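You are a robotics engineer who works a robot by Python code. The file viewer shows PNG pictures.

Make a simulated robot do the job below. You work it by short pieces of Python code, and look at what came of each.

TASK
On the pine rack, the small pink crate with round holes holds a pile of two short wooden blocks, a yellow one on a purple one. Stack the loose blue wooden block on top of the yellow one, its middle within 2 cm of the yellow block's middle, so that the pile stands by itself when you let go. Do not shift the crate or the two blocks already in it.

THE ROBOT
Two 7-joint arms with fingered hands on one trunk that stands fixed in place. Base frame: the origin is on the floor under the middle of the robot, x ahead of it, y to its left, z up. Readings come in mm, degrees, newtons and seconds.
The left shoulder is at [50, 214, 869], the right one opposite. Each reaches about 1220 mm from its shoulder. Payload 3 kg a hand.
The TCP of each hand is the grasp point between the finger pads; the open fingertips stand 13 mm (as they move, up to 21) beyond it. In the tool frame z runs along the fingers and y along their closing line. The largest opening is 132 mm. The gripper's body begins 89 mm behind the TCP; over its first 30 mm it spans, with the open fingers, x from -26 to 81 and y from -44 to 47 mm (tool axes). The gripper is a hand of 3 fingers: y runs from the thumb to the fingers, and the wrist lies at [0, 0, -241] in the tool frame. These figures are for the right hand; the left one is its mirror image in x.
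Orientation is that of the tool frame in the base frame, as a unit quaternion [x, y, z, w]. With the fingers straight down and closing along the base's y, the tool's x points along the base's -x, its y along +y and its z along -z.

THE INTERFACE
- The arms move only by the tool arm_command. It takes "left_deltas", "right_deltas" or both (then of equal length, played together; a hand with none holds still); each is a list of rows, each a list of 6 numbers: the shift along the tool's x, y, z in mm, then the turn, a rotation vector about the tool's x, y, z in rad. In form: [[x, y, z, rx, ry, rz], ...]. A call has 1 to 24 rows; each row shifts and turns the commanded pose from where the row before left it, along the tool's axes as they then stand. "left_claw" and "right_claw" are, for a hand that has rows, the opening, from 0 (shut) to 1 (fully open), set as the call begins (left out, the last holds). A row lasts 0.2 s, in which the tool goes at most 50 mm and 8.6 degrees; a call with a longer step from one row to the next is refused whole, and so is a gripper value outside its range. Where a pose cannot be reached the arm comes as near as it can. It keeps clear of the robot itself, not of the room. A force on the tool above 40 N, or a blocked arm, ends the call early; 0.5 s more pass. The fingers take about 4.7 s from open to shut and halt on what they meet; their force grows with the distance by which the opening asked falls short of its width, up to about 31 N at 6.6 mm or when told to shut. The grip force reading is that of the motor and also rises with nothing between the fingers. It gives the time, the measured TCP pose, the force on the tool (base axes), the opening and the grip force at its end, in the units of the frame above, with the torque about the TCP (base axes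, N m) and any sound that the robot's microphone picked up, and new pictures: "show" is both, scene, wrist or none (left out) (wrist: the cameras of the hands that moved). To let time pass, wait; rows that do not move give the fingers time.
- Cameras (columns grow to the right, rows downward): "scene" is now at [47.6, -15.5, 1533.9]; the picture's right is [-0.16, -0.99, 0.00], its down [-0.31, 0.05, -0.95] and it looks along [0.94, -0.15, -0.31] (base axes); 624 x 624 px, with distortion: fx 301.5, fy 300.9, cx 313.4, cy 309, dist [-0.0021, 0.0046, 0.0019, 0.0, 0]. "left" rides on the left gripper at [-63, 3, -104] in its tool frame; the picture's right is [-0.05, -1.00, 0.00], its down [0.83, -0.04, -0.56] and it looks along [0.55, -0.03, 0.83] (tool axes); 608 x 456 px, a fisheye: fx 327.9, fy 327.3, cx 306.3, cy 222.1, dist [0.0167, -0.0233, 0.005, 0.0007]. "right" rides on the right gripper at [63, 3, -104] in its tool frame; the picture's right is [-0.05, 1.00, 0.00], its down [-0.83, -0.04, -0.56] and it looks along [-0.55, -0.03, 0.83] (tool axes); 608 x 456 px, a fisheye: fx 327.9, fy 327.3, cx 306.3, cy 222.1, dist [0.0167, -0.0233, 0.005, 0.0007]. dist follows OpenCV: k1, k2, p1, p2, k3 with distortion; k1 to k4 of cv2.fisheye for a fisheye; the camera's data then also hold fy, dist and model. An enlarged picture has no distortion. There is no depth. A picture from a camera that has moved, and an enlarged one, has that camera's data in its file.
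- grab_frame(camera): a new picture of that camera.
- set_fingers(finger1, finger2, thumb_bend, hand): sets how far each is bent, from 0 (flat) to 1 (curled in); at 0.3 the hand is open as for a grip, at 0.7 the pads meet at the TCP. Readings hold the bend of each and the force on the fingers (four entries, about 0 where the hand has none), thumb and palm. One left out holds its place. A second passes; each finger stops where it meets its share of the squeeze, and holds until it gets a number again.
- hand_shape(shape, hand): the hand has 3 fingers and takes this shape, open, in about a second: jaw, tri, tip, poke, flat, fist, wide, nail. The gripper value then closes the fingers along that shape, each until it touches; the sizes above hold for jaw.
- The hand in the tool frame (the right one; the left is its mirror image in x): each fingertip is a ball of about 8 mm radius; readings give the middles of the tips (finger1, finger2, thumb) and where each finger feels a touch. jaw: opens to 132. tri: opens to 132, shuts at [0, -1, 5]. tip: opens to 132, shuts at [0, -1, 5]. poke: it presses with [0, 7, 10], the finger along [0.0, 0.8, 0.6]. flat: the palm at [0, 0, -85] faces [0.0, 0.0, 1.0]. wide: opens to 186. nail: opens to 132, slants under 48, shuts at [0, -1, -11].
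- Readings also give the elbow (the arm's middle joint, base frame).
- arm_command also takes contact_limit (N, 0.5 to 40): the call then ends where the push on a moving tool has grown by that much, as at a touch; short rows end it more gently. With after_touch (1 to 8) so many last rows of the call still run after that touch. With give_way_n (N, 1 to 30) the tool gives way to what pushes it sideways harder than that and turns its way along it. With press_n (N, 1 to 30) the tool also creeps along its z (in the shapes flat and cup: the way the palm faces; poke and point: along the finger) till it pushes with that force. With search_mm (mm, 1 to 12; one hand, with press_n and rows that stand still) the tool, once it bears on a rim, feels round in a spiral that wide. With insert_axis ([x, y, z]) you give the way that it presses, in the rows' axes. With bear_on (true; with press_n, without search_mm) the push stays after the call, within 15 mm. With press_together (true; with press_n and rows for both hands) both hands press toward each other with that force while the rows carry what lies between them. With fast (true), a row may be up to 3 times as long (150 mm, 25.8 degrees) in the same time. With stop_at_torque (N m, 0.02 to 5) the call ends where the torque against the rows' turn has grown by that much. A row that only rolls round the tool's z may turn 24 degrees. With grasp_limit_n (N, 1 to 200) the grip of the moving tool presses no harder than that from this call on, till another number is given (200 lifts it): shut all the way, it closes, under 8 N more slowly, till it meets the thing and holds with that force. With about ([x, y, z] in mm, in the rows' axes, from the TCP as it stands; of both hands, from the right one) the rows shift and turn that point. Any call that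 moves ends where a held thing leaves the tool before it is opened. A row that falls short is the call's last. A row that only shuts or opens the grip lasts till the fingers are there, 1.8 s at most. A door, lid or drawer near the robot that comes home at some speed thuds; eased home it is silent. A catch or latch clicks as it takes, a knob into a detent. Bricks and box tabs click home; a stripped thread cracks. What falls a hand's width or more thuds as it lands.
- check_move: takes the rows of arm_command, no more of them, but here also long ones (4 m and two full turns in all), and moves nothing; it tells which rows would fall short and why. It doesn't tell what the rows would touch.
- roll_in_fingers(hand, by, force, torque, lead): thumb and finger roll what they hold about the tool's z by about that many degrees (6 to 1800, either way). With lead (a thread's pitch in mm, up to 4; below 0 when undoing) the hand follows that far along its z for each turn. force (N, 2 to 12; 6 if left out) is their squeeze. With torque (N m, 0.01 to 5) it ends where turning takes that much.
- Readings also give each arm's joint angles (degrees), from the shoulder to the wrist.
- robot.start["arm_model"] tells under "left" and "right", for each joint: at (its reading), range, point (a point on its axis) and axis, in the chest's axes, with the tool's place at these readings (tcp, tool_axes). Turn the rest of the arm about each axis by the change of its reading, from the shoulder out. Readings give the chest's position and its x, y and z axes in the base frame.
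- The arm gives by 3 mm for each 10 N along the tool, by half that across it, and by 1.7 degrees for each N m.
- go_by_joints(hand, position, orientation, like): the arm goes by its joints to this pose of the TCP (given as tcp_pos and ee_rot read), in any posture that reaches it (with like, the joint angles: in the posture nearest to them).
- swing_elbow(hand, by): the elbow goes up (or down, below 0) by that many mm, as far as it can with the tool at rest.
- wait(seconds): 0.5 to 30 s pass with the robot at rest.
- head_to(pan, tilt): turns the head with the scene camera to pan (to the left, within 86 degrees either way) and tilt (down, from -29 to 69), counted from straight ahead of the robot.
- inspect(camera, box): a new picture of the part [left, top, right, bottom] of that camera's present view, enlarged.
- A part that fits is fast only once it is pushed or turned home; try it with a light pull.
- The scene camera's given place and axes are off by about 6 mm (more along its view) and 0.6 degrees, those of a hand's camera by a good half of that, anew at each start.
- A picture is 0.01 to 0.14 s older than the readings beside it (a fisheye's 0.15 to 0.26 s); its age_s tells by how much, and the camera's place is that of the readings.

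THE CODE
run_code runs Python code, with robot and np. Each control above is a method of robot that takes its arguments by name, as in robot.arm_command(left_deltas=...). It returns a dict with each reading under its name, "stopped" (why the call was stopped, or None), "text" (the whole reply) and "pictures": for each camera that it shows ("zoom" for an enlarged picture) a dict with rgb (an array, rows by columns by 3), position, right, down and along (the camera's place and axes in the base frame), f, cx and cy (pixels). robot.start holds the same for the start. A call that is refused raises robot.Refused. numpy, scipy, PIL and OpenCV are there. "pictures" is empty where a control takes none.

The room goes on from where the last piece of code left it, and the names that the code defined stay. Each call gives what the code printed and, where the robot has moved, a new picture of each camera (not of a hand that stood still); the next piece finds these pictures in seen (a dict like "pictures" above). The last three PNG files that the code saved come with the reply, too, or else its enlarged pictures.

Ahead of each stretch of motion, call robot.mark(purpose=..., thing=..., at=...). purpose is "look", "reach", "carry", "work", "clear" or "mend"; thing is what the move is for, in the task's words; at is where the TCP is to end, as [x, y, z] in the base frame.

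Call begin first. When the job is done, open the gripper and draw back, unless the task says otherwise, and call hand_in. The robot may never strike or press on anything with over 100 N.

Request:
begin()

```text
The code runs in /workdir/runs/start0.
clock: 0.0
left_tcp_pos: [413.5, 213.1, 1159.6]
left_ee_rot: [0.0, 1.0, 0.0, 0.0]
left_contact_force: [0.4, 0.6, 0.6]
left_wrist_torque: [0.01, -0.02, 0.02]
left_gripper_width: 131.8
left_gripper_force: 0.1
left_shape: jaw
left_bend: [0.3, 0.3, 0.3]
left_finger forces: [0.0, 0.1, 0.0, 0.0, 0.1, 0.2]
left_fingertips: [[-11.9, 73.4, 5.3], [12.3, 73.4, 4.5], [0.0, -75.5, 3.8]]
left_joint angles: [4.2, -1.6, -3.0, 22.9, 6.0, 31.1, 85.6]
left_elbow: [167.2, 195.1, 1494.0]
right_tcp_pos: [559.4, -213.8, 1159.0]
right_ee_rot: [-0.001, 1.0, 0.0, 0.0]
right_contact_force: [0.4, 0.7, -0.4]
right_wrist_torque: [0.02, 0.03, 0.0]
right_gripper_width: 131.8
right_gripper_force: 0.1
right_shape: jaw
right_bend: [0.3, 0.3, 0.3]
right_finger forces: [0.0, 0.1, 0.1, 0.0, 0.0, 0.0]
right_fingertips: [[11.6, 74.4, 5.0], [-11.6, 73.5, 5.8], [0.9, -74.9, 3.8]]
right_joint angles: [0.1, 5.9, -0.1, 15.4, 0.2, 33.6, -90.1]
right_elbow: [307.6, -213.1, 1470.0]
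chest position: [0.1, -0.5, 953.9]
chest axes: [[1.0, 0.0, 0.0], [0.0, 1.0, 0.0], [0.0, 0.0, 1.0]]
head pan, tilt: [-9.0, 18.1]
at 0 s; pictures: scene, right, left
```

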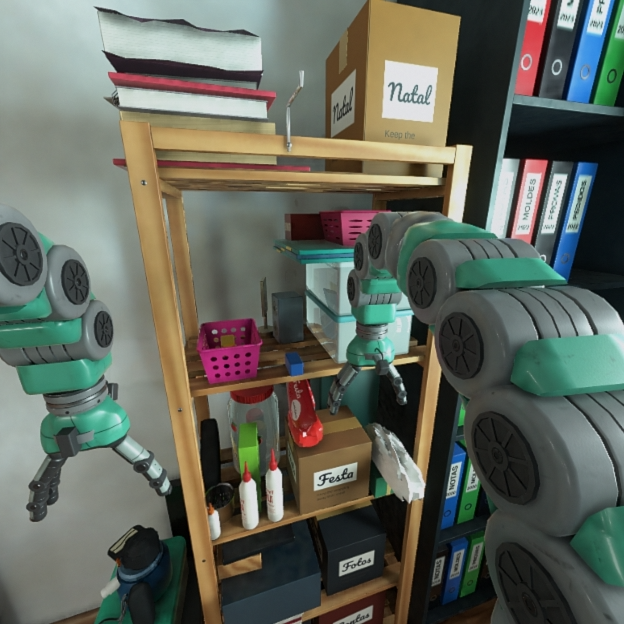

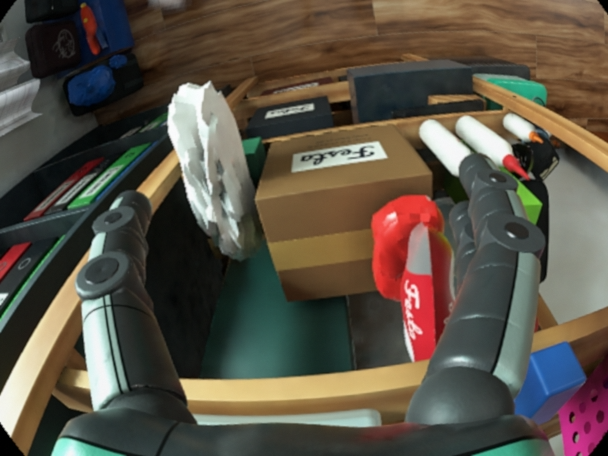

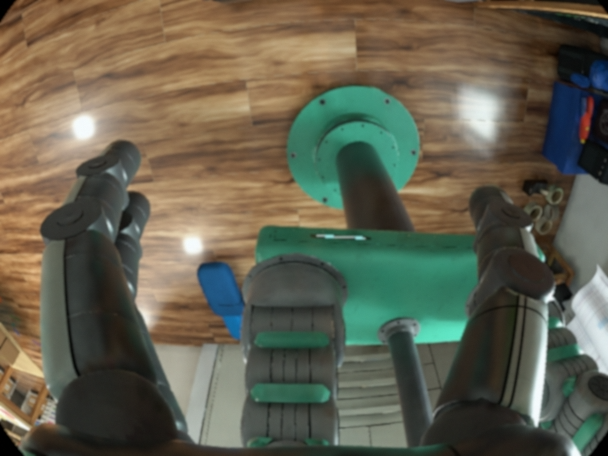

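```python
print(robot.start.keys())
for k,v in robot.start['pictures'].items():
    print(k,{a:b for a,b in v.items() if a!='rgb'})
print(robot.start['arm_model'])
r=robot.inspect(camera='scene',box=[180,290,320,400])
z1=r['pictures']['zoom']
print({a:b for a,b in z1.items() if a!='rgb'}, z1['rgb'].shape)
r=robot.inspect(camera='right',box=[480,320,608,456])
z2=r['pictures']['zoom']
print({a:b for a,b in z2.items() if a!='rgb'}, z2['rgb'].shape)
r=robot.inspect(camera='scene',box=[110,110,480,480])
z3=r['pictures']['zoom']
```

```text
dict_keys(['stopped', 'text', 'clock', 'left_tcp_pos', 'left_ee_rot', 'left_contact_force', 'left_wrist_torque', 'left_gripper_width', 'left_gripper_force', 'left_shape', 'left_bend', 'left_finger forces', 'left_fingertips', 'left_joint angles', 'left_elbow', 'right_tcp_pos', 'right_ee_rot', 'right_contact_force', 'right_wrist_torque', 'right_gripper_width', 'right_gripper_force', 'right_shape', 'right_bend', 'right_finger forces', 'right_fingertips', 'right_joint angles', 'right_elbow', 'chest position', 'chest axes', 'head pan, tilt', 'pictures', 'arm_model'])
scene {'position': array([  47.6,  -15.5, 1533.9]), 'right': array([-0.1567, -0.9876,  0.    ]), 'down': array([-0.3076,  0.0488, -0.9503]), 'along': array([ 0.9385, -0.1489, -0.3114]), 'f': 301.5, 'cx': 313.4, 'cy': 309.0, 'fy': 300.9, 'dist': array([-0.0021,  0.0046,  0.0019,  0.    ,  0.    ]), 'model': 'radial', 'age_s': 0.017}
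right {'position': array([ 495.9, -209.3, 1264.1]), 'right': array([ 0.051 ,  0.9987, -0.    ]), 'down': array([ 0.8309, -0.0423,  0.5547]), 'along': array([ 0.5539, -0.0283, -0.8321]), 'f': 327.9, 'cx': 306.3, 'cy': 222.1, 'fy': 327.3, 'dist': array([ 0.0167, -0.0233,  0.005 ,  0.0007]), 'model': 'fisheye', 'age_s': 0.237}
left {'position': array([ 476.1,  217.4, 1262.7]), 'right': array([ 0.0514, -0.9986, -0.001 ]), 'down': array([-0.8307, -0.0434,  0.5551]), 'along': array([-0.5544, -0.0277, -0.8318]), 'f': 327.9, 'cx': 306.3, 'cy': 222.1, 'fy': 327.3, 'dist': array([ 0.0167, -0.0233,  0.005 ,  0.0007]), 'model': 'fisheye', 'age_s': 0.224}
{'left': {'at': [4.22, -1.62, -3.0, 22.92, 5.97, 31.06, 85.61], 'range': [[-141.0, 141.0], [-24.0, 37.0], [-36.0, 36.0], [-17.0, 37.0], [-164.0, 164.0], [-39.0, 39.0], [-172.0, 172.0]], 'point': [[50.0, 213.7, -85.0], [43.6, 213.3, 151.4], [31.1, 208.4, 302.2], [167.3, 194.8, 539.0], [242.8, 200.6, 543.2], [413.6, 213.8, 446.5], [413.6, 213.8, 386.5]], 'axis': [[0.0, 0.0, 1.0], [-0.2208, 2.9919, 0.0], [-1.9874, -0.1466, -0.1696], [-0.328, 3.9648, 0.416], [-0.9955, -0.0766, -0.0554], [-0.23, 2.9912, 0.0003], [0.0002, -0.0001, 1.0]], 'slides': [False, False, False, False, False, False, False], 'tcp': [413.6, 213.8, 205.2], 'tool_axes': [[-1.0, -0.0001, 0.0002], [-0.0001, 1.0, 0.0001], [-0.0002, 0.0001, -1.0]]}, 'right': {'at': [0.15, 5.9, -0.09, 15.41, 0.17, 33.56, -90.07], 'range': [[-141.0, 141.0], [-24.0, 37.0], [-36.0, 36.0], [-17.0, 37.0], [-164.0, 164.0], [-39.0, 39.0], [-172.0, 172.0]], 'point': [[50.0, -213.8, -85.0], [73.3, -213.8, 149.5], [119.4, -213.8, 293.9], [308.7, -213.5, 512.9], [383.1, -213.6, 526.9], [559.1, -213.8, 446.4], [559.1, -213.8, 386.4]], 'axis': [[0.0, 0.0, -1.0], [0.0076, 3.0, 0.0], [1.9052, -0.0048, -0.6085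], [0.0065, 4.0, -0.0114], [0.9828, -0.0011, 0.1848], [0.0032, 3.0, 0.0002], [-0.0002, 0.0001, -1.0]], 'slides': [False, False, False, False, False, False, False], 'tcp': [559.0, -213.7, 205.0], 'tool_axes': [[-1.0, -0.0002, 0.0002], [-0.0002, 1.0, 0.0001], [-0.0002, 0.0001, -1.0]]}}
{'position': array([  47.6,  -15.5, 1533.9]), 'right': array([-0.1567, -0.9876,  0.    ]), 'down': array([-0.3076,  0.0488, -0.9503]), 'along': array([ 0.9385, -0.1489, -0.3114]), 'f': 1342.9, 'cx': 594.5, 'cy': 151.8, 'age_s': 0.017} (624, 624, 3)
{'position': array([ 495.9, -209.3, 1264.1]), 'right': array([ 0.051 ,  0.9987, -0.    ]), 'down': array([ 0.8309, -0.0423,  0.5547]), 'along': array([ 0.5539, -0.0283, -0.8321]), 'f': 337.1, 'cx': -115.1, 'cy': -115.1, 'age_s': 0.237} (608, 608, 3)
at 0 s; pictures: 002_zoom.png, 003_zoom.png, 004_zoom.png
```

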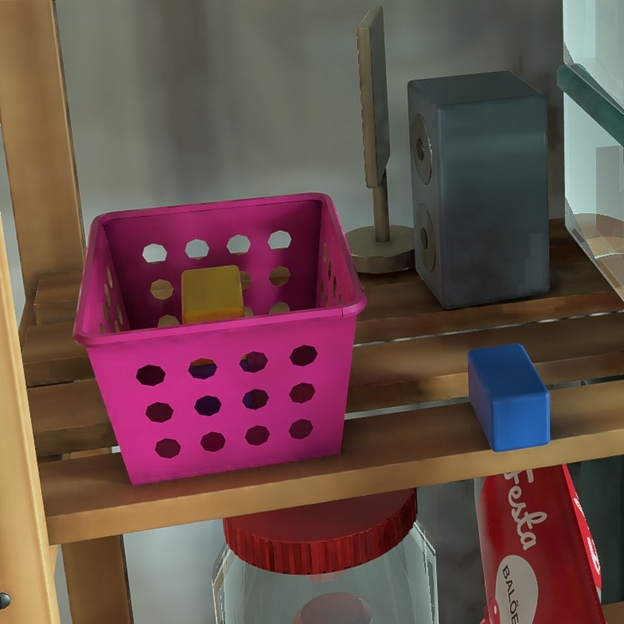

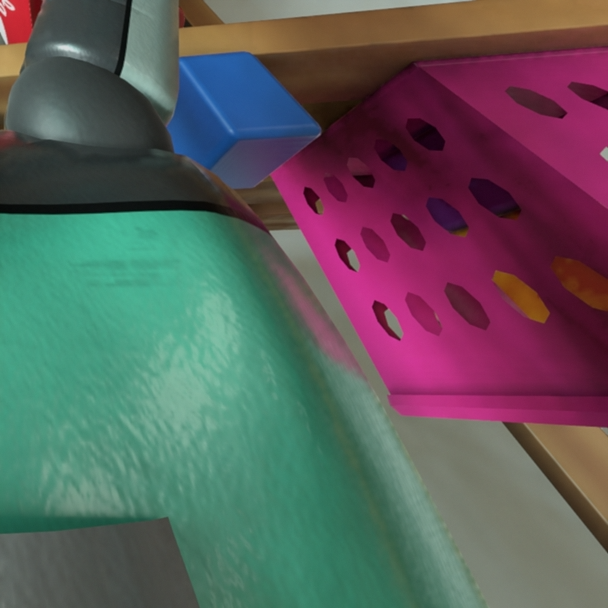

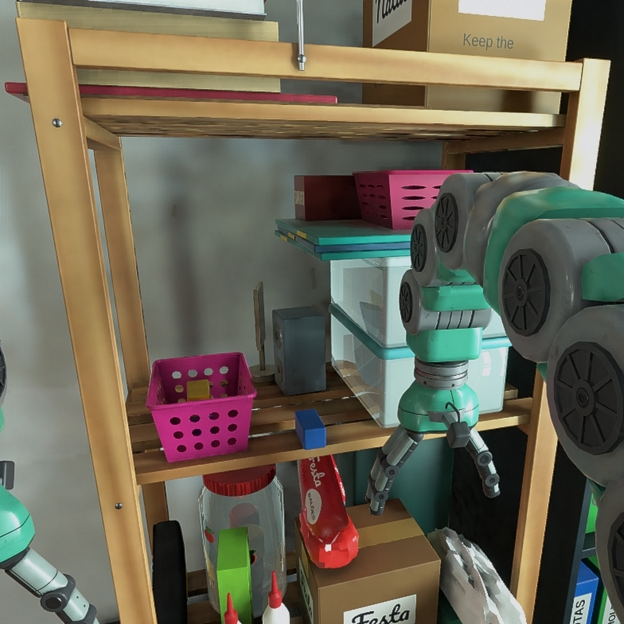

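```python
import cv2
from PIL import Image
def meta(p): return {a:b for a,b in p.items() if a!='rgb'}
def ray(p,u,v):
    if 'model' in p:
        K=np.array([[p['f'],0,p['cx']],[0,p['fy'],p['cy']],[0,0,1.]])
        pt=np.array([[[u,v]]],float)
        if p['model']=='fisheye':
            x,y=cv2.fisheye.undistortPoints(pt,K,np.array(p['dist'],float))[0,0]
        else:
            x,y=cv2.undistortPoints(pt,K,np.array(p['dist'],float))[0,0]
    else:
        x=(u-p['cx'])/p['f'];y=(v-p['cy'])/p.get('fy',p['f'])
    d=x*np.array(p['right'])+y*np.array(p['down'])+np.array(p['along'])
    return np.array(p['position'],float),d/np.linalg.norm(d)
def tri(*rs):
    A=np.zeros((3,3));b=np.zeros(3)
    for o,d in rs:
        M=np.eye(3)-np.outer(d,d);A+=M;b+=M@o
    X=np.linalg.solve(A,b)
    return X.round(1),[round(float(np.linalg.norm(np.cross(X-o,d))),1) for o,d in rs]
def atz(r,z):
    o,d=r; return (o+d*(z-o[2])/d[2]).round(1)
def atx(r,x):
    o,d=r; return (o+d*(x-o[0])/d[0]).round(1)
def proj(p,X):
    X=np.atleast_2d(np.array(X,float))-np.array(p['position'])
    c=np.stack([X@np.array(p['right']),X@np.array(p['down']),X@np.array(p['along'])],1)
    if 'model' in p:
        K=np.array([[p['f'],0,p['cx']],[0,p['fy'],p['cy']],[0,0,1.]])
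        if p['model']=='fisheye':
            return cv2.fisheye.projectPoints(c[None],np.zeros(3),np.zeros(3),K,np.array(p['dist'],float))[0][0]
        return cv2.projectPoints(c,np.zeros(3),np.zeros(3),K,np.array(p['dist'],float))[0][:,0]
    return np.stack([p['cx']+p['f']*c[:,0]/c[:,2],p['cy']+p['f']*c[:,1]/c[:,2]],1)
zb=robot.inspect(camera='scene',box=[269,338,321,390])['pictures']['zoom']
zc=robot.inspect(camera='scene',box=[190,310,270,390])['pictures']['zoom']
zr=robot.inspect(camera='right',box=[505,330,600,425])['pictures']['zoom']
print(meta(zb),meta(zc),meta(zr))
print('crate front right bottom',tri(ray(z1,341,454),ray(z2,415,63)))
print('block front left top',tri(ray(z1,492,397),ray(z2,321,131)))
print('block front right top',tri(ray(z1,550,390),ray(z2,235,133)))
print('block front left bot',tri(ray(z1,493,451),ray(z2,252,52)))
```

```text
{'position': array([  47.6,  -15.5, 1533.9]), 'right': array([-0.1567, -0.9876,  0.    ]), 'down': array([-0.3076,  0.0488, -0.9503]), 'along': array([ 0.9385, -0.1489, -0.3114]), 'f': 3617.0, 'cx': 532.6, 'cy': -348.8, 'age_s': 0.017} {'position': array([  47.6,  -15.5, 1533.9]), 'right': array([-0.1567, -0.9876,  0.    ]), 'down': array([-0.3076,  0.0488, -0.9503]), 'along': array([ 0.9385, -0.1489, -0.3114]), 'f': 2346.0, 'cx': 961.0, 'cy': -7.0, 'age_s': 0.017} {'position': array([ 495.9, -209.3, 1264.1]), 'right': array([ 0.051 ,  0.9987, -0.    ]), 'down': array([ 0.8309, -0.0423,  0.5547]), 'along': array([ 0.5539, -0.0283, -0.8321]), 'f': 701.9, 'cx': -506.6, 'cy': -219.4, 'age_s': 0.237}
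crate front right bottom (array([ 654.5,   17.1, 1181.9]), [2.3, 2.3])
block front left top (array([ 645. ,  -58.8, 1211.1]), [1.0, 1.0])
block front right top (array([ 646.7,  -88. , 1211.1]), [0.5, 0.5])
block front left bot (array([ 643.6,  -58.3, 1181.9]), [1.4, 1.4])
at 0 s; pictures: 005_zoom.png, 006_zoom.png, 007_zoom.png
```

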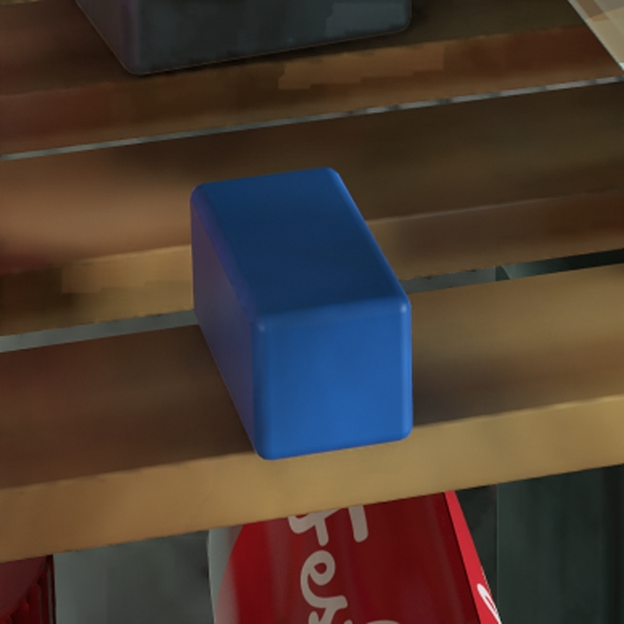

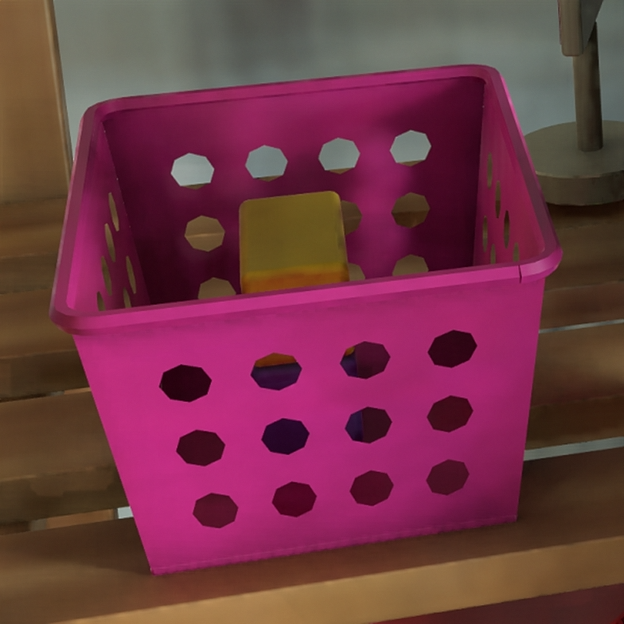

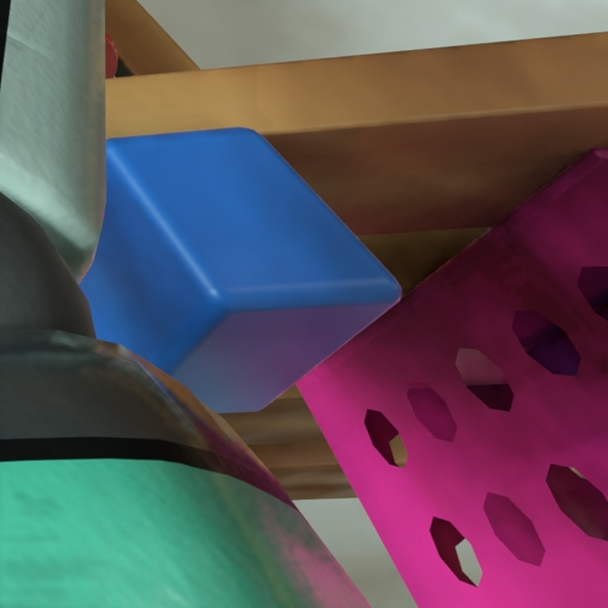

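```python
ZS=1181.5
print('blue top corners')
for uv in [(190,186),(335,165),(411,300),(256,320)]: print(atz(ray(zb,*uv),ZS+30))
print('blue bottom')
for uv in [(258,462),(413,436),(194,322)]: print(atz(ray(zb,*uv),ZS))
print('blue from right cam top')
for uv in [(403,293),(216,297),(258,411)]: print(atz(ray(zr,*uv),ZS+30))
for uv in [(252,127),(106,138)]: print(atz(ray(zr,*uv),ZS))
print('back left top',tri(ray(zb,190,186),ray(zr,258,411)))
print('crate bottom')
for uv in [(150,574),(519,522)]: print(atz(ray(zc,*uv),ZS))
for uv in [(415,63),(270,175)]: print(atz(ray(z2,*uv),ZS))
print('crate rim back right',tri(ray(zc,493,68),ray(z2,389,408)))
for zt in (1270,1275,1280):
    print(zt,[atz(ray(zc,*uv),zt) for uv in [(50,316),(563,255),(495,64),(85,104)]])
print('yellow top')
for zt in (1240,1244,1248):
    print(zt,[atz(ray(zc,*uv),zt) for uv in [(238,200),(340,190),(348,262),(241,273)]])
print('shelf edge', [atz(ray(z1,*uv),ZS) for uv in [(46,517),(620,432)]],[atz(ray(zr,*uv),ZS) for uv in [(280,135),(600,102)]])
print('shelf edge z3', [atz(ray(z3,*uv),ZS) for uv in [(138,472),(530,410)]])
```

```text
blue top corners
[ 695.3  -49.8 1211.5]
[ 700.   -79.1 1211.5]
[ 642.1  -87.1 1211.5]
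[ 639.   -58.1 1211.5]
blue bottom
[ 639.9  -57.8 1181.5]
[ 644.7  -87.4 1181.5]
[ 695.2  -49.8 1181.5]
blue from right cam top
[ 646.9  -57.2 1211.5]
[ 647.   -89.1 1211.5]
[ 709.5  -48.4 1211.5]
[ 646.7  -56.9 1181.5]
[ 649.4  -85.8 1181.5]
back left top (array([ 703.8,  -51. , 1210.2]), [2.8, 2.8])
crate bottom
[ 638.3  116.4 1181.5]
[ 650.    16.8 1181.5]
[ 660.3   23.6 1181.5]
[ 804.9   41.3 1181.5]
crate rim back right (array([ 810.1,   22.3, 1265.8]), [3.6, 3.6])
1270 [array([ 618.7,  128.5, 1270. ]), array([ 6.359e+02, -3.000e-01,  1.270e+03]), array([ 792.6,   22.3, 1270. ]), array([ 775.1,  149. , 1270. ])]
1275 [array([ 607.9,  125.8, 1275. ]), array([ 6.247e+02, -6.000e-01,  1.275e+03]), array([ 778.5,   21.6, 1275. ]), array([ 761.4,  145.9, 1275. ])]
1280 [array([ 597. ,  123.1, 1280. ]), array([ 6.136e+02, -8.000e-01,  1.280e+03]), array([ 764.4,   20.9, 1280. ]), array([ 747.6,  142.8, 1280. ])]
yellow top
1240 [array([ 761.2,  103.3, 1240. ]), array([ 764.4,   72.1, 1240. ]), array([ 707.7,   64.7, 1240. ]), array([ 704.7,   95.2, 1240. ])]
1244 [array([ 751.5,  101.7, 1244. ]), array([ 754.7,   70.9, 1244. ]), array([ 698.7,   63.6, 1244. ]), array([ 695.8,   93.7, 1244. ])]
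1248 [array([ 741.8,  100.1, 1248. ]), array([ 744.9,   69.7, 1248. ]), array([ 689.8,   62.5, 1248. ]), array([ 686.9,   92.2, 1248. ])]
shelf edge [array([ 615.8,  150.1, 1181.5]), array([ 650.1, -124.4, 1181.5])] [array([ 650.1,  -49.3, 1181.5]), array([ 640.9,    8.9, 1181.5])]
shelf edge z3 [array([ 621. ,  148.4, 1181.5]), array([ 703.9, -413.2, 1181.5])]
at 0 s; pictures: none, as the robot has not moved
```

```python
from scipy.spatial.transform import Rotation as R, Slerp
yaw=np.radians(8.2); dvec=np.array([np.cos(yaw),np.sin(yaw),0]); lvec=np.array([-np.sin(yaw),np.cos(yaw),0])
P0=np.array([647,-49,0.])
def atfront(r,off=0):
    o,d=r; t=((P0-o)@dvec+off)/(d@dvec); return (o+t*d).round(0)
for n,uv in dict(topshelf_lowL=(100,116),topshelf_lowM=(300,120),topshelf_lowR=(555,128),postin_low=(137,470),postin_hi=(85,130),hook=(302,68),bookfront=(316,258),bookfront2=(314,236),box=(385,425)).items():
    print(n,atfront(ray(z3,*uv)))
S=robot.start['pictures']
print('bag',tri(ray(S['scene'],308,436),ray(S['right'],410,215)))
print('speaker',[atz(ray(z1,*uv),ZS) for uv in [(445,309),(549,293)]],'box',atz(ray(z3,385,427),ZS))
def ori(yaw_deg,th):
    return R.from_euler('z',yaw_deg,degrees=True)*R.from_euler('y',-th,degrees=True)*R.from_quat([0,1,0,0])
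Rg=ori(8,35); print(Rg.as_matrix().round(3))
def rows_from(p0,R0,poses):
    rows=[];p=np.array(p0,float);Rc=R0
    for q,Rq in poses:
        rows.append([float(a) for a in np.r_[Rc.inv().apply(np.array(q)-p),(Rc.inv()*Rq).as_rotvec()]]);p=np.array(q,float);Rc=Rq
    return rows
p0=np.array(robot.start['right_tcp_pos']);R0=R.from_quat(robot.start['right_ee_rot'])
zt=Rg.apply([0,0,1])
G=np.array([668,-70,1209.])
rows=rows_from(p0,R0,[(G-75*zt,Rg),(G,Rg),(G+[0,0,105],Rg),([724,82,1314],Rg),([724,82,1271],Rg)])
print(robot.check_move(right_deltas=rows)['text'])
zz=robot.inspect(camera='scene',box=[320,200,470,420])['pictures']['zoom']
```

```text
topshelf_lowL [ 620.  136. 1585.]
topshelf_lowM [ 649.  -64. 1586.]
topshelf_lowR [ 697. -394. 1586.]
postin_low [ 619.  148. 1186.]
postin_hi [ 618.  151. 1572.]
hook [ 650.  -67. 1638.]
bookfront [ 651.  -79. 1434.]
bookfront2 [ 651.  -77. 1460.]
box [ 665. -173. 1196.]
bag (array([ 689.8, -103.9,  969.4]), [1.4, 1.4])
speaker [array([ 814.6,  -43.2, 1181.5]), array([ 828.5, -110. , 1181.5])] box [ 685.7 -178.6 1181.5]
[[-0.811 -0.139  0.568]
 [-0.114  0.99   0.08 ]
 [-0.574  0.    -0.819]]
every row is in reach
right fingertips at the last pose, as now bent (base frame): [[707.0, 154.0, 1260.0], [727.0, 157.0, 1274.0], [737.0, 8.0, 1267.0]]
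at 0 s; pictures: scene, 009_zoom.png
```

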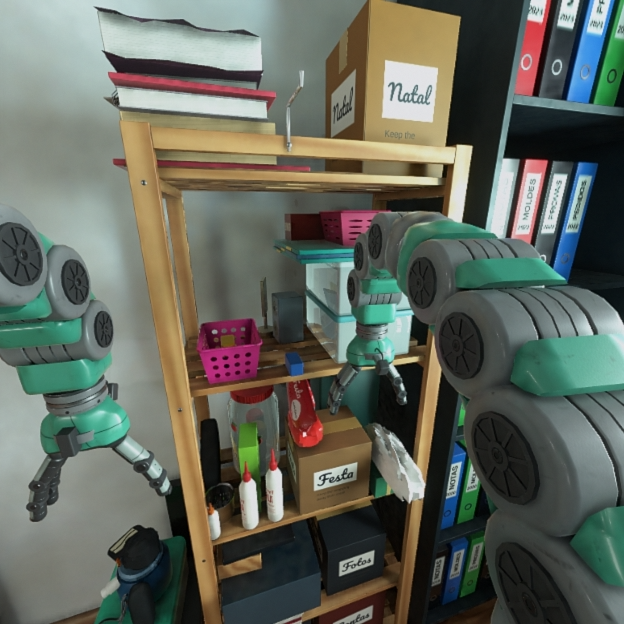

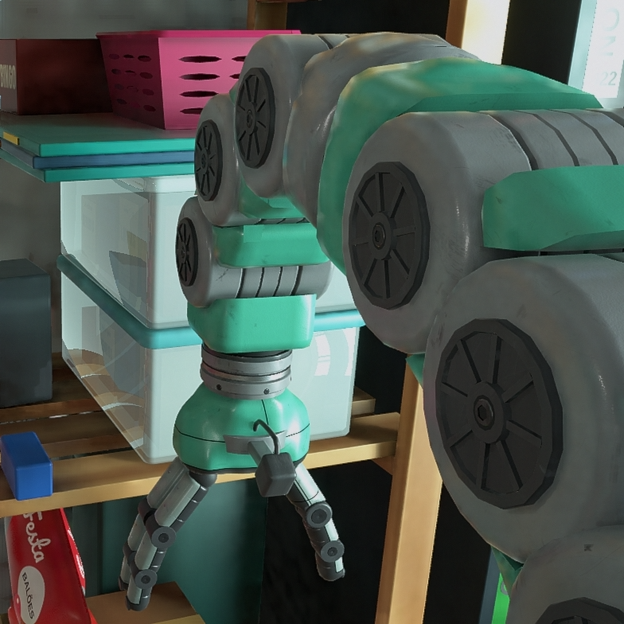

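```python
cmd={'p':p0.copy(),'R':R0}
def ease(n): 
    t=np.arange(1,n+1)/n; return 0.5-0.5*np.cos(np.pi*t)
def play(poses,**kw):
    rows=rows_from(cmd['p'],cmd['R'],poses)
    r=robot.arm_command(right_deltas=rows,**kw)
    if r['stopped']:
        cmd['p']=np.array(r['right_tcp_pos']);cmd['R']=R.from_quat(r['right_ee_rot'])
    else:
        cmd['p']=np.array(poses[-1][0],float);cmd['R']=poses[-1][1]
    print('\n'.join(l for l in r['text'].split('\n') if not l.startswith('left_')), r['stopped'])
    return r
def line(q,Rq,n):
    sl=Slerp([0,1],R.concatenate([cmd['R'],Rq]))
    return [(cmd['p']+(np.array(q)-cmd['p'])*s,sl(min(s,1))) for s in ease(n)]
pre=G-75*zt
robot.mark(purpose='reach',thing='blue wooden block',at=[float(a) for a in G])
r=play(line(pre,Rg,13),right_claw=0.42)
```

```text
clock: 3.1
right_tcp_pos: [624.4, -74.7, 1269.6]
right_ee_rot: [-0.065, 0.952, 0.021, 0.297]
right_contact_force: [0.6, -0.1, 0.7]
right_wrist_torque: [0.02, -0.01, 0.01]
right_gripper_width: 55.5
right_gripper_force: 0.1
right_shape: jaw
right_bend: [0.53, 0.53, 0.53]
right_finger forces: [0.0, 0.0, 0.0, 0.0, 0.0, 0.1]
right_fingertips: [[12.4, 35.5, 4.8], [-11.4, 35.4, 4.4], [0.6, -36.6, 4.2]]
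right_joint angles: [-9.0, 1.9, -4.0, 18.0, 5.8, 22.5, -86.0]
right_elbow: [217.3, -145.8, 1492.8]
right joints allow a turn about the tool's z of: [280.0, -100.0]
chest position: [0.1, -0.5, 953.9]
chest axes: [[1.0, 0.0, 0.0], [0.0, 1.0, 0.0], [0.0, 0.0, 1.0]]
head pan, tilt: [-9.0, 18.1] None
at 3 s; pictures: scene, right
```

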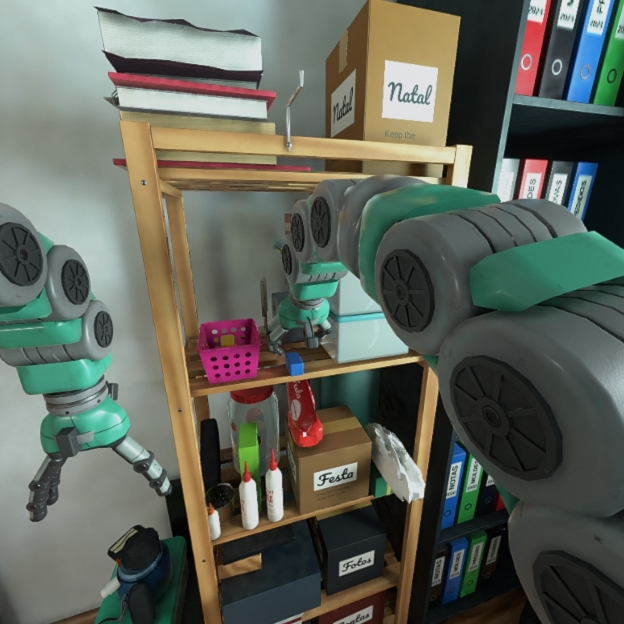

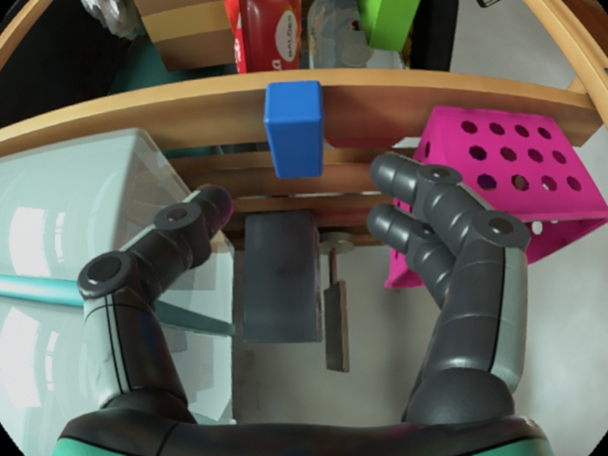

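```python
w1=seen['right']
zr2=robot.inspect(camera='right',box=[235,70,355,190])['pictures']['zoom']
zr3=robot.inspect(camera='right',box=[380,80,608,308])['pictures']['zoom']
print(meta(zr2))
```

```text
{'position': array([ 514.4,  -86.9, 1319.8]), 'right': array([-0.0924,  0.9952,  0.0308]), 'down': array([0.367 , 0.0053, 0.9303]), 'along': array([ 0.9257,  0.0973, -0.3657]), 'f': 1482.4, 'cx': 361.1, 'cy': 753.5, 'age_s': 0.241}
at 3 s; pictures: 013_zoom.png, 014_zoom.png
```

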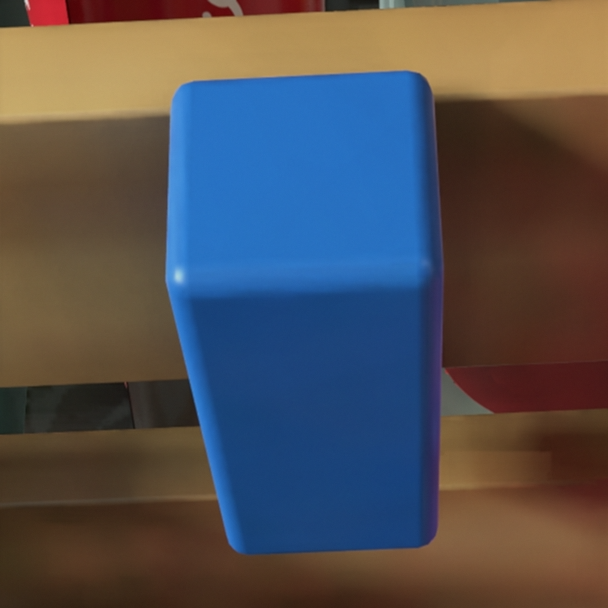

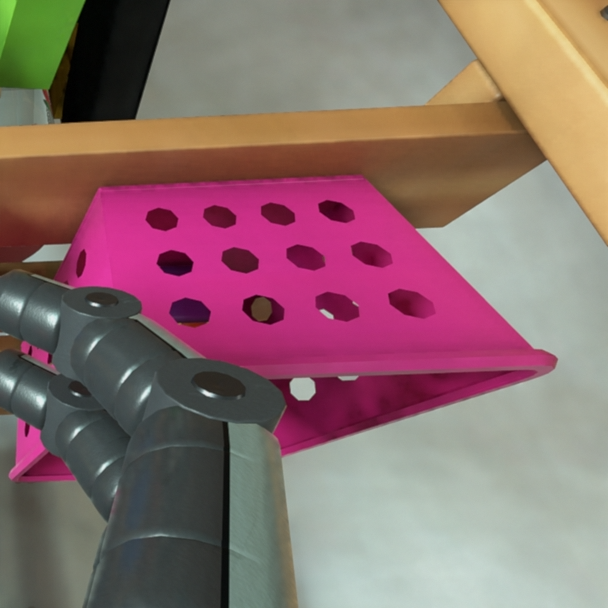

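```python
pts={'FLT':((256,320),(403,293),(444,272)),'FRT':((411,300),(216,297),(165,283)),'FLB':((258,462),(252,127),(433,69)),'FRB':((413,436),(106,138),(171,82)),'BLT':((190,186),(258,411),(437,547))}
for k,(a,b,c) in pts.items():
    print(k,tri(ray(zb,*a),ray(zr,*b),ray(zr2,*c)),tri(ray(zr,*b),ray(zr2,*c)))
for zs in (1179,1181,1183):
    c=[atz(ray(zr2,*uv),zs+30) for uv in [(444,272),(165,283),(229,556),(437,547)]]
    print(zs,c,np.mean(c,0),np.linalg.norm(c[0]-c[1]),np.linalg.norm(c[0]-c[3]),[atz(ray(zr2,*uv),zs) for uv in [(433,69),(171,82)]])
print('crate FRB',tri(ray(zc,519,522),ray(z2,415,63),ray(zr3,101,186)))
print('crate FLB',tri(ray(zc,150,574),ray(zr3,364,176)))
print('crate FL rim',tri(ray(zc,50,316),ray(zr3,556,362)))
print('crate BR rim',tri(ray(zc,495,66),ray(z2,389,408),ray(zr3,10,478)))
```

```text
FLT (array([ 644.2,  -60.2, 1211. ]), [2.7, 1.5, 2.2]) (array([ 641.8,  -62.7, 1213.6]), [0.3, 0.3])
FRT (array([ 646.6,  -89.9, 1211.1]), [3.0, 0.7, 3.1]) (array([ 644.2,  -92.2, 1213.4]), [1.1, 1.1])
FLB (array([ 644.4,  -59.7, 1181.2]), [2.6, 1.6, 2.5]) (array([ 641.7,  -62.4, 1184.7]), [0.5, 0.5])
FRB (array([ 645.8,  -89.6, 1183. ]), [2.8, 1.0, 3.2]) (array([ 643.2,  -91.9, 1186.1]), [1.2, 1.2])
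BLT (array([ 703.8,  -52.4, 1210.8]), [3.9, 2.0, 2.6]) (array([ 700.6,  -55.2, 1213.9]), [0.2, 0.2])
1179 [array([ 647.7,  -61.7, 1209. ]), array([ 651.3,  -92.9, 1209. ]), array([ 713.6,  -85.1, 1209. ]), array([ 709.6,  -53.8, 1209. ])] [ 680.55   -73.375 1209.   ] 31.407005587925752 62.40208329855661 [array([ 647.7,  -61.5, 1179. ]), array([ 651.7,  -92.7, 1179. ])]
1181 [array([ 645.3,  -62.2, 1211. ]), array([ 648.8,  -92.8, 1211. ]), array([ 710. ,  -85.2, 1211. ]), array([ 706.1,  -54.4, 1211. ])] [ 677.55  -73.65 1211.  ] 30.79951298316257 61.29828708862923 [array([ 645.9,  -61.9, 1181. ]), array([ 649.7,  -92.6, 1181. ])]
1183 [array([ 642.9,  -62.7, 1213. ]), array([ 646.3,  -92.7, 1213. ]), array([ 706.4,  -85.2, 1213. ]), array([ 702.6,  -55. , 1213. ])] [ 674.55  -73.9  1213.  ] 30.19205193424256 60.19451802282335 [array([ 644. ,  -62.2, 1183. ]), array([ 647.8,  -92.6, 1183. ])]
crate FRB (array([ 655.5,   16.1, 1181.7]), [3.0, 2.3, 2.1])
crate FLB (array([ 646.4,  118.5, 1178.7]), [1.8, 1.8])
crate FL rim (array([ 632.4,  131.8, 1265.2]), [1.4, 1.4])
crate BR rim (array([ 810.2,   20.6, 1266.9]), [4.5, 2.0, 2.8])
at 3 s; pictures: none, as the robot has not moved
```

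```python
Rg=ori(7.3,35)
G=np.array([672.3,-74.2,1205.3])
robot.mark(purpose='reach',thing='blue wooden block',at=[float(a) for a in G])
r=play(line(G,Rg,7))
if not r['stopped'] and np.linalg.norm(r['right_contact_force'])<3:
    r=play([(G,Rg)]*2,right_claw=0.0,grasp_limit_n=15)
```

```text
clock: 4.8
right_tcp_pos: [671.2, -74.3, 1207.6]
right_ee_rot: [-0.06, 0.952, 0.023, 0.3]
right_contact_force: [-4.4, -0.1, 10.9]
right_wrist_torque: [0.4, 0.15, 0.12]
right_gripper_width: 56.0
right_gripper_force: 0.0
right_shape: jaw
right_bend: [0.53, 0.53, 0.53]
right_finger forces: [10.5, 0.1, 0.0, 0.1, 0.0, 0.0]
right_fingertips: [[12.2, 36.2, 3.8], [-11.4, 35.4, 4.4], [0.6, -36.6, 4.2]]
right_touch: [[15.9, 36.5, 13.0], -, -]
right_joint angles: [-9.1, 3.6, -3.7, 19.3, 5.3, 19.0, -86.0]
right_elbow: [264.9, -141.6, 1468.5]
right joints allow a turn about the tool's z of: [280.0, -100.0]
chest position: [0.0, -0.5, 953.9]
chest axes: [[1.0, 0.0, 0.0001], [0.0, 1.0, 0.0], [-0.0001, 0.0, 1.0]]
head pan, tilt: [-9.0, 18.1] None
at 5 s; pictures: scene, right
```

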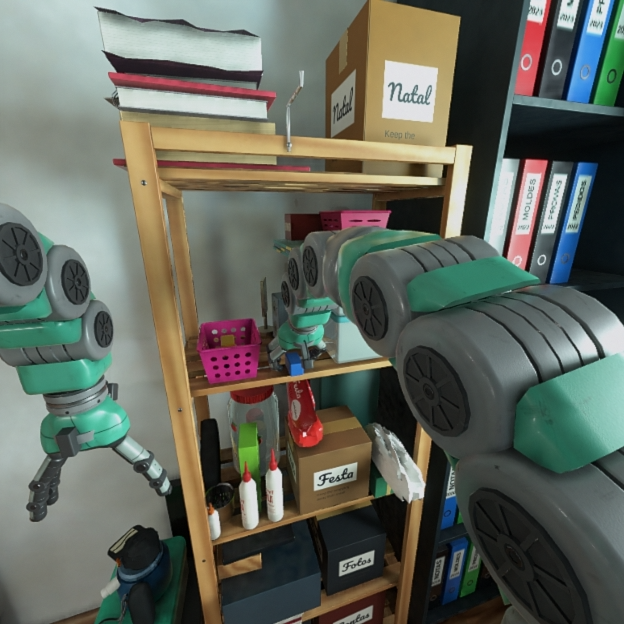

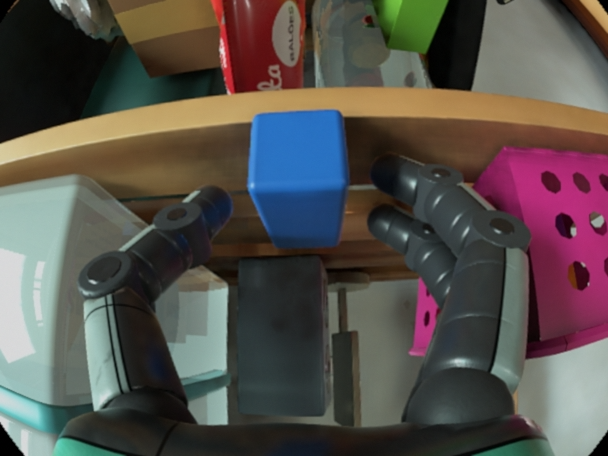

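```python
w2=seen['right']
zr4=robot.inspect(camera='right',box=[220,100,380,260])['pictures']['zoom']
print(meta(zr4))
Rm=R.from_quat(r['right_ee_rot']);print(np.array(r['right_tcp_pos'])+Rm.apply([15.9,36.5,13.0]), np.array(r['right_tcp_pos'])+Rm.apply(r['right_fingertips']))
```

```text
{'position': array([ 559.7,  -84.7, 1257.8]), 'right': array([-0.0858,  0.9957,  0.0345]), 'down': array([ 3.665e-01, -7.000e-04,  9.304e-01]), 'along': array([ 0.9265,  0.0925, -0.3648]), 'f': 1165.1, 'cx': 328.8, 'cy': 467.8, 'age_s': 0.22}
[ 660.99027611  -38.6607443  1188.115006  ] [[ 658.80894673  -39.32056949 1197.77038962]
 [ 678.43624291  -37.69675341 1210.81233986]
 [ 677.78292179 -110.32314458 1203.53082375]]
at 5 s; pictures: 017_zoom.png
```

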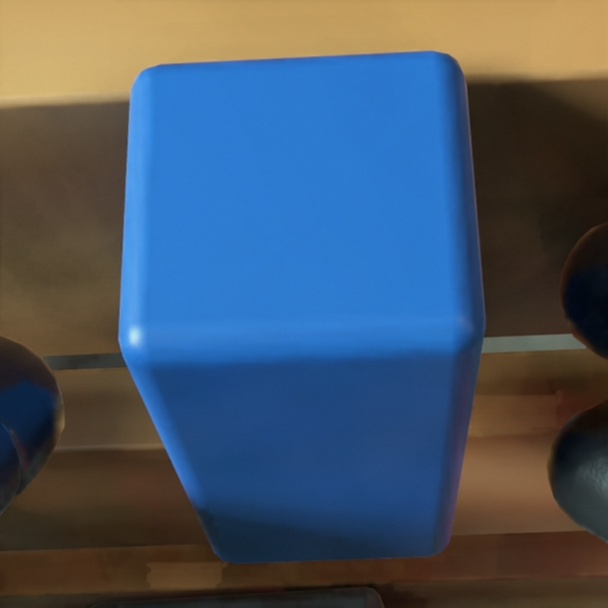

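```python
p4={'FLT':(487,333),'FRT':(117,346),'FLB':(464,48),'FRB':(131,65),'BLT':(447,556)}
for k,(a,b,c) in pts.items():
    print(k,tri(ray(zr,*b),ray(zr2,*c),ray(zr4,*p4[k])),tri(ray(zr2,*c),ray(zr4,*p4[k])))
for zs in (1183,1185,1187):
    c=[atz(ray(zr4,*uv),zs+30) for uv in [(487,333),(117,346),(217,564),(447,556)]]
    b=[atz(ray(zr4,*uv),zs) for uv in [(464,48),(131,65)]]
    print(zs,c,np.mean(c,0),np.linalg.norm(c[0]-c[1]),np.linalg.norm(c[0]-c[3]),b,np.linalg.norm(b[0]-b[1]))
print(proj(w2,np.array(r['right_tcp_pos'])+Rm.apply(r['right_fingertips'])))
```

```text
FLT (array([ 641.6,  -63. , 1213.7]), [0.4, 0.3, 0.3]) (array([ 642.7,  -62.9, 1213.2]), [0.2, 0.2])
FRT (array([ 643.9,  -92.6, 1213.8]), [1.3, 0.9, 0.5]) (array([ 646.1,  -92.9, 1213.1]), [0.2, 0.2])
FLB (array([ 641.6,  -62.6, 1184.9]), [0.6, 0.4, 0.3]) (array([ 644.2,  -62.2, 1182.8]), [0.0, 0.0])
FRB (array([ 643. ,  -92.2, 1186.5]), [1.5, 1.0, 0.5]) (array([ 647. ,  -92.7, 1183.6]), [0.2, 0.2])
BLT (array([ 700.2,  -55.6, 1214.2]), [0.5, 0.2, 0.5]) (array([ 699.8,  -55.7, 1214.6]), [0.3, 0.3])
1183 [array([ 643.3,  -62.9, 1213. ]), array([ 646.2,  -93.2, 1213. ]), array([ 708.1,  -85.2, 1213. ]), array([ 705.3,  -54.9, 1213. ])] [ 675.725  -74.05  1213.   ] 30.43846251044886 62.51399843235114 [array([ 644. ,  -62.3, 1183. ]), array([ 647.7,  -92.9, 1183. ])] 30.82288111127837
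1185 [array([ 639.5,  -63.9, 1215. ]), array([ 642.3,  -92.8, 1215. ]), array([ 701.5,  -85.2, 1215. ]), array([ 698.8,  -56.2, 1215. ])] [ 670.525  -74.525 1215.   ] 29.03532331488664 59.79782604744084 [array([ 641.8,  -62.9, 1185. ]), array([ 645.3,  -92.7, 1185. ])] 30.004832944044203
1187 [array([ 635.8,  -64.8, 1217. ]), array([ 638.4,  -92.4, 1217. ]), array([ 694.9,  -85.1, 1217. ]), array([ 692.3,  -57.6, 1217. ])] [ 665.35   -74.975 1217.   ] 27.722193275424665 56.95691353997336 [array([ 639.5,  -63.5, 1187. ]), array([ 643. ,  -92.5, 1187. ])] 29.21044333795706
[[399.2628818  169.6576336 ]
 [391.6673305  221.53167019]
 [211.97099076 204.0382952 ]]
at 5 s; pictures: none, as the robot has not moved
```

```python
G=np.array([671.3,-74.3,1210.0])
robot.mark(purpose='reach',thing='blue wooden block',at=[float(a) for a in G])
r=play([(G,Rg)]*4,right_claw=0.0,grasp_limit_n=15)
```

```text
clock: 6.1
right_tcp_pos: [671.2, -74.6, 1209.3]
right_ee_rot: [-0.06, 0.952, 0.018, 0.3]
right_contact_force: [1.7, -0.1, 1.1]
right_mean force: [-0.34, 0.08, 0.67]
right_wrist_torque: [0.01, -0.01, 0.02]
right_gripper_width: 27.5
right_gripper_force: 0.1
right_shape: jaw
right_bend: [0.61, 0.61, 0.62]
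right_finger forces: [0.4, 1.1, 0.0, 0.0, 1.4, 0.0]
right_fingertips: [[11.9, 23.3, 5.7], [-11.9, 21.0, 5.5], [0.4, -21.9, 4.6]]
right_touch: [-, [-10.8, 15.3, 4.6], [-0.8, -13.6, 3.9]]
right_joint angles: [-9.0, 3.6, -3.9, 19.2, 5.1, 19.1, -85.8]
right_elbow: [261.7, -139.0, 1467.2]
right joints allow a turn about the tool's z of: [280.0, -100.0]
chest position: [0.1, -0.5, 953.9]
chest axes: [[1.0, 0.0, 0.0], [0.0, 1.0, 0.0], [0.0, 0.0, 1.0]]
head pan, tilt: [-9.0, 18.1] None
at 6 s; pictures: scene, right
```

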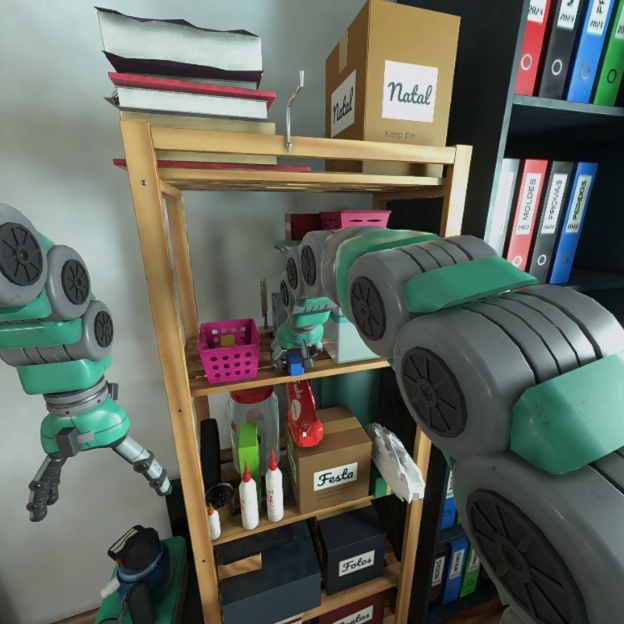

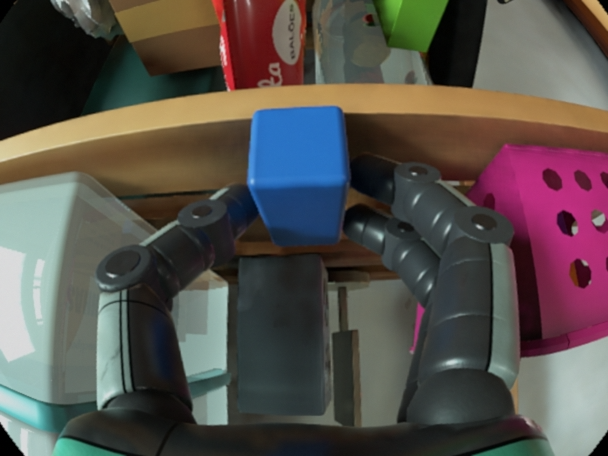

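```python
r=play([(G,Rg)],right_claw=0.0)
```

```text
clock: 6.8
right_tcp_pos: [671.2, -74.5, 1209.2]
right_ee_rot: [-0.06, 0.952, 0.018, 0.3]
right_contact_force: [-0.1, -0.4, -0.6]
right_mean force: [-0.05, 0.03, 0.1]
right_wrist_torque: [0.02, 0.01, -0.01]
right_gripper_width: 25.8
right_gripper_force: 15.7
right_shape: jaw
right_bend: [0.62, 0.62, 0.63]
right_finger forces: [6.3, 7.7, 0.0, 0.1, 14.1, 0.0]
right_fingertips: [[12.2, 21.4, 4.6], [-11.7, 20.5, 4.7], [0.0, -19.5, 3.6]]
right_touch: [[12.5, 15.8, 5.4], [-11.4, 15.8, 6.0], [-0.1, -13.2, 3.7]]
right_joint angles: [-9.1, 3.6, -3.9, 19.2, 5.2, 19.1, -85.8]
right_elbow: [261.7, -139.0, 1467.2]
right joints allow a turn about the tool's z of: [280.0, -100.0]
chest position: [0.1, -0.5, 953.9]
chest axes: [[1.0, 0.0, 0.0], [0.0, 1.0, 0.0], [0.0, 0.0, 1.0]]
head pan, tilt: [-9.0, 18.1] None
at 7 s; pictures: scene
```

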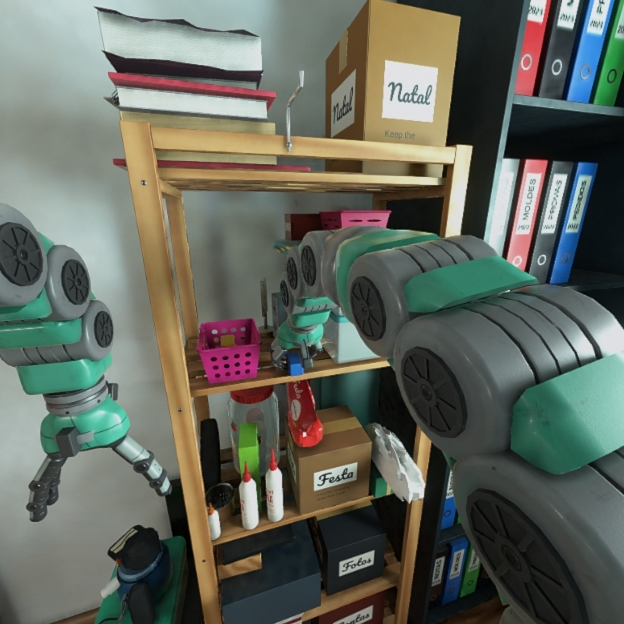

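```python
from scipy.interpolate import BSpline
w3=robot.inspect(camera='right',box=[220,100,380,260])['pictures']['zoom']; r_grasp=r
def spline(ctrl,n,k=3):
    ctrl=np.array(ctrl,float);m=len(ctrl);k=min(k,m-1)
    t=np.r_[[0]*k,np.linspace(0,1,m-k+1),[1]*k]
    P=BSpline(t,ctrl,k)(np.linspace(0,1,600))
    s=np.r_[0,np.cumsum(np.linalg.norm(np.diff(P,axis=0),axis=1))]
    return np.stack([np.interp(ease(n)*s[-1],s,P[:,i]) for i in range(3)],1)
H=np.array([726,76,1298.])
path=spline([G,G+[0,0,55],G+[0,0,108],[690,-20,1320],[722,68,1320],H],18)
print(path.round(0))
robot.mark(purpose='carry',thing='blue wooden block',at=[726,76,1272])
r=play([(q,Rg) for q in path])
```

```text
[[ 671.  -74. 1212.]
 [ 671.  -74. 1218.]
 [ 671.  -74. 1227.]
 [ 671.  -74. 1240.]
 [ 671.  -74. 1256.]
 [ 672.  -73. 1274.]
 [ 673.  -70. 1294.]
 [ 677.  -59. 1312.]
 [ 684.  -38. 1318.]
 [ 691.  -17. 1320.]
 [ 698.    3. 1320.]
 [ 705.   22. 1319.]
 [ 712.   39. 1318.]
 [ 717.   54. 1315.]
 [ 721.   65. 1310.]
 [ 724.   72. 1304.]
 [ 726.   75. 1300.]
 [ 726.   76. 1298.]]
clock: 10.8
right_tcp_pos: [726.5, 76.4, 1296.4]
right_ee_rot: [-0.06, 0.952, 0.018, 0.3]
right_contact_force: [-0.6, -0.3, 0.0]
right_wrist_torque: [0.01, 0.0, -0.01]
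right_gripper_width: 25.7
right_gripper_force: 15.2
right_shape: jaw
right_bend: [0.62, 0.62, 0.63]
right_finger forces: [6.2, 7.4, 0.0, 0.1, 13.7, 0.0]
right_fingertips: [[12.2, 21.4, 4.6], [-11.7, 20.5, 4.7], [0.0, -19.5, 3.6]]
right_touch: [[12.7, 15.1, 5.0], [-10.9, 16.1, 5.4], [0.2, -14.4, 3.6]]
right_joint angles: [-10.2, 12.6, -8.8, 2.9, 3.4, 31.9, -70.5]
right_elbow: [364.0, -51.6, 1428.6]
right joints allow a turn about the tool's z of: [240.0, -100.0]
chest position: [0.1, -0.5, 953.9]
chest axes: [[1.0, 0.0, 0.0], [0.0, 1.0, 0.0], [0.0, 0.0, 1.0]]
head pan, tilt: [-9.0, 18.1] None
at 11 s; pictures: scene, right, 022_zoom.png
```

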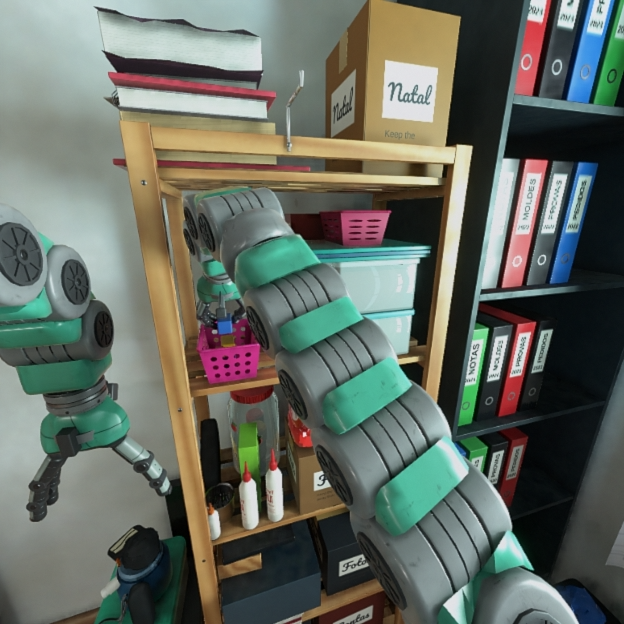

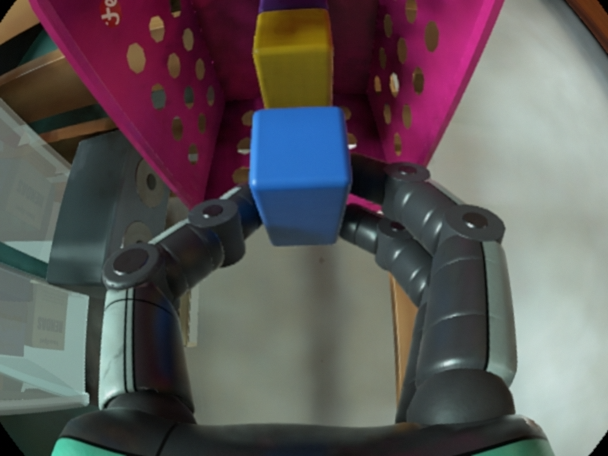

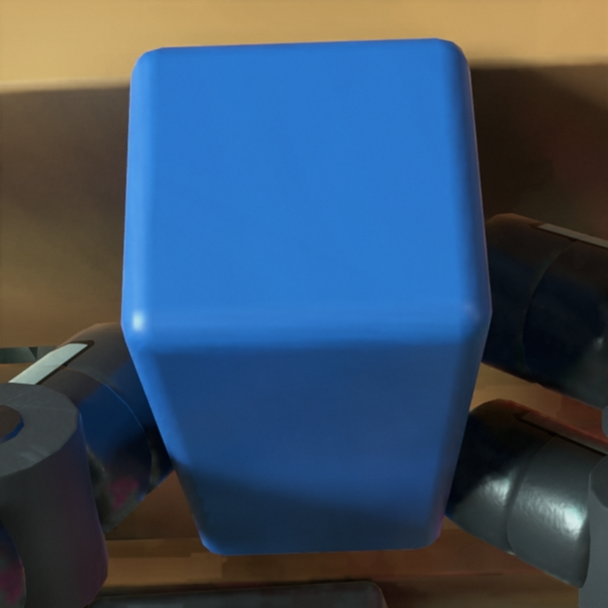

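```python
r_h=r
zy=robot.inspect(camera='right',box=[225,0,375,150])['pictures']['zoom']
zbh=robot.inspect(camera='right',box=[220,100,380,260])['pictures']['zoom']
zc2=robot.inspect(camera='scene',box=[190,310,270,390])['pictures']['zoom']
print(meta(zy))
```

```text
{'position': array([ 616.4,   66.9, 1346.7]), 'right': array([-0.0847,  0.996 ,  0.0288]), 'down': array([0.3637, 0.0041, 0.9315]), 'along': array([ 0.9277,  0.0894, -0.3626]), 'f': 1013.3, 'cx': 328.5, 'cy': 834.6, 'age_s': 0.229}
at 11 s; pictures: 025_zoom.png, 026_zoom.png, 027_zoom.png
```

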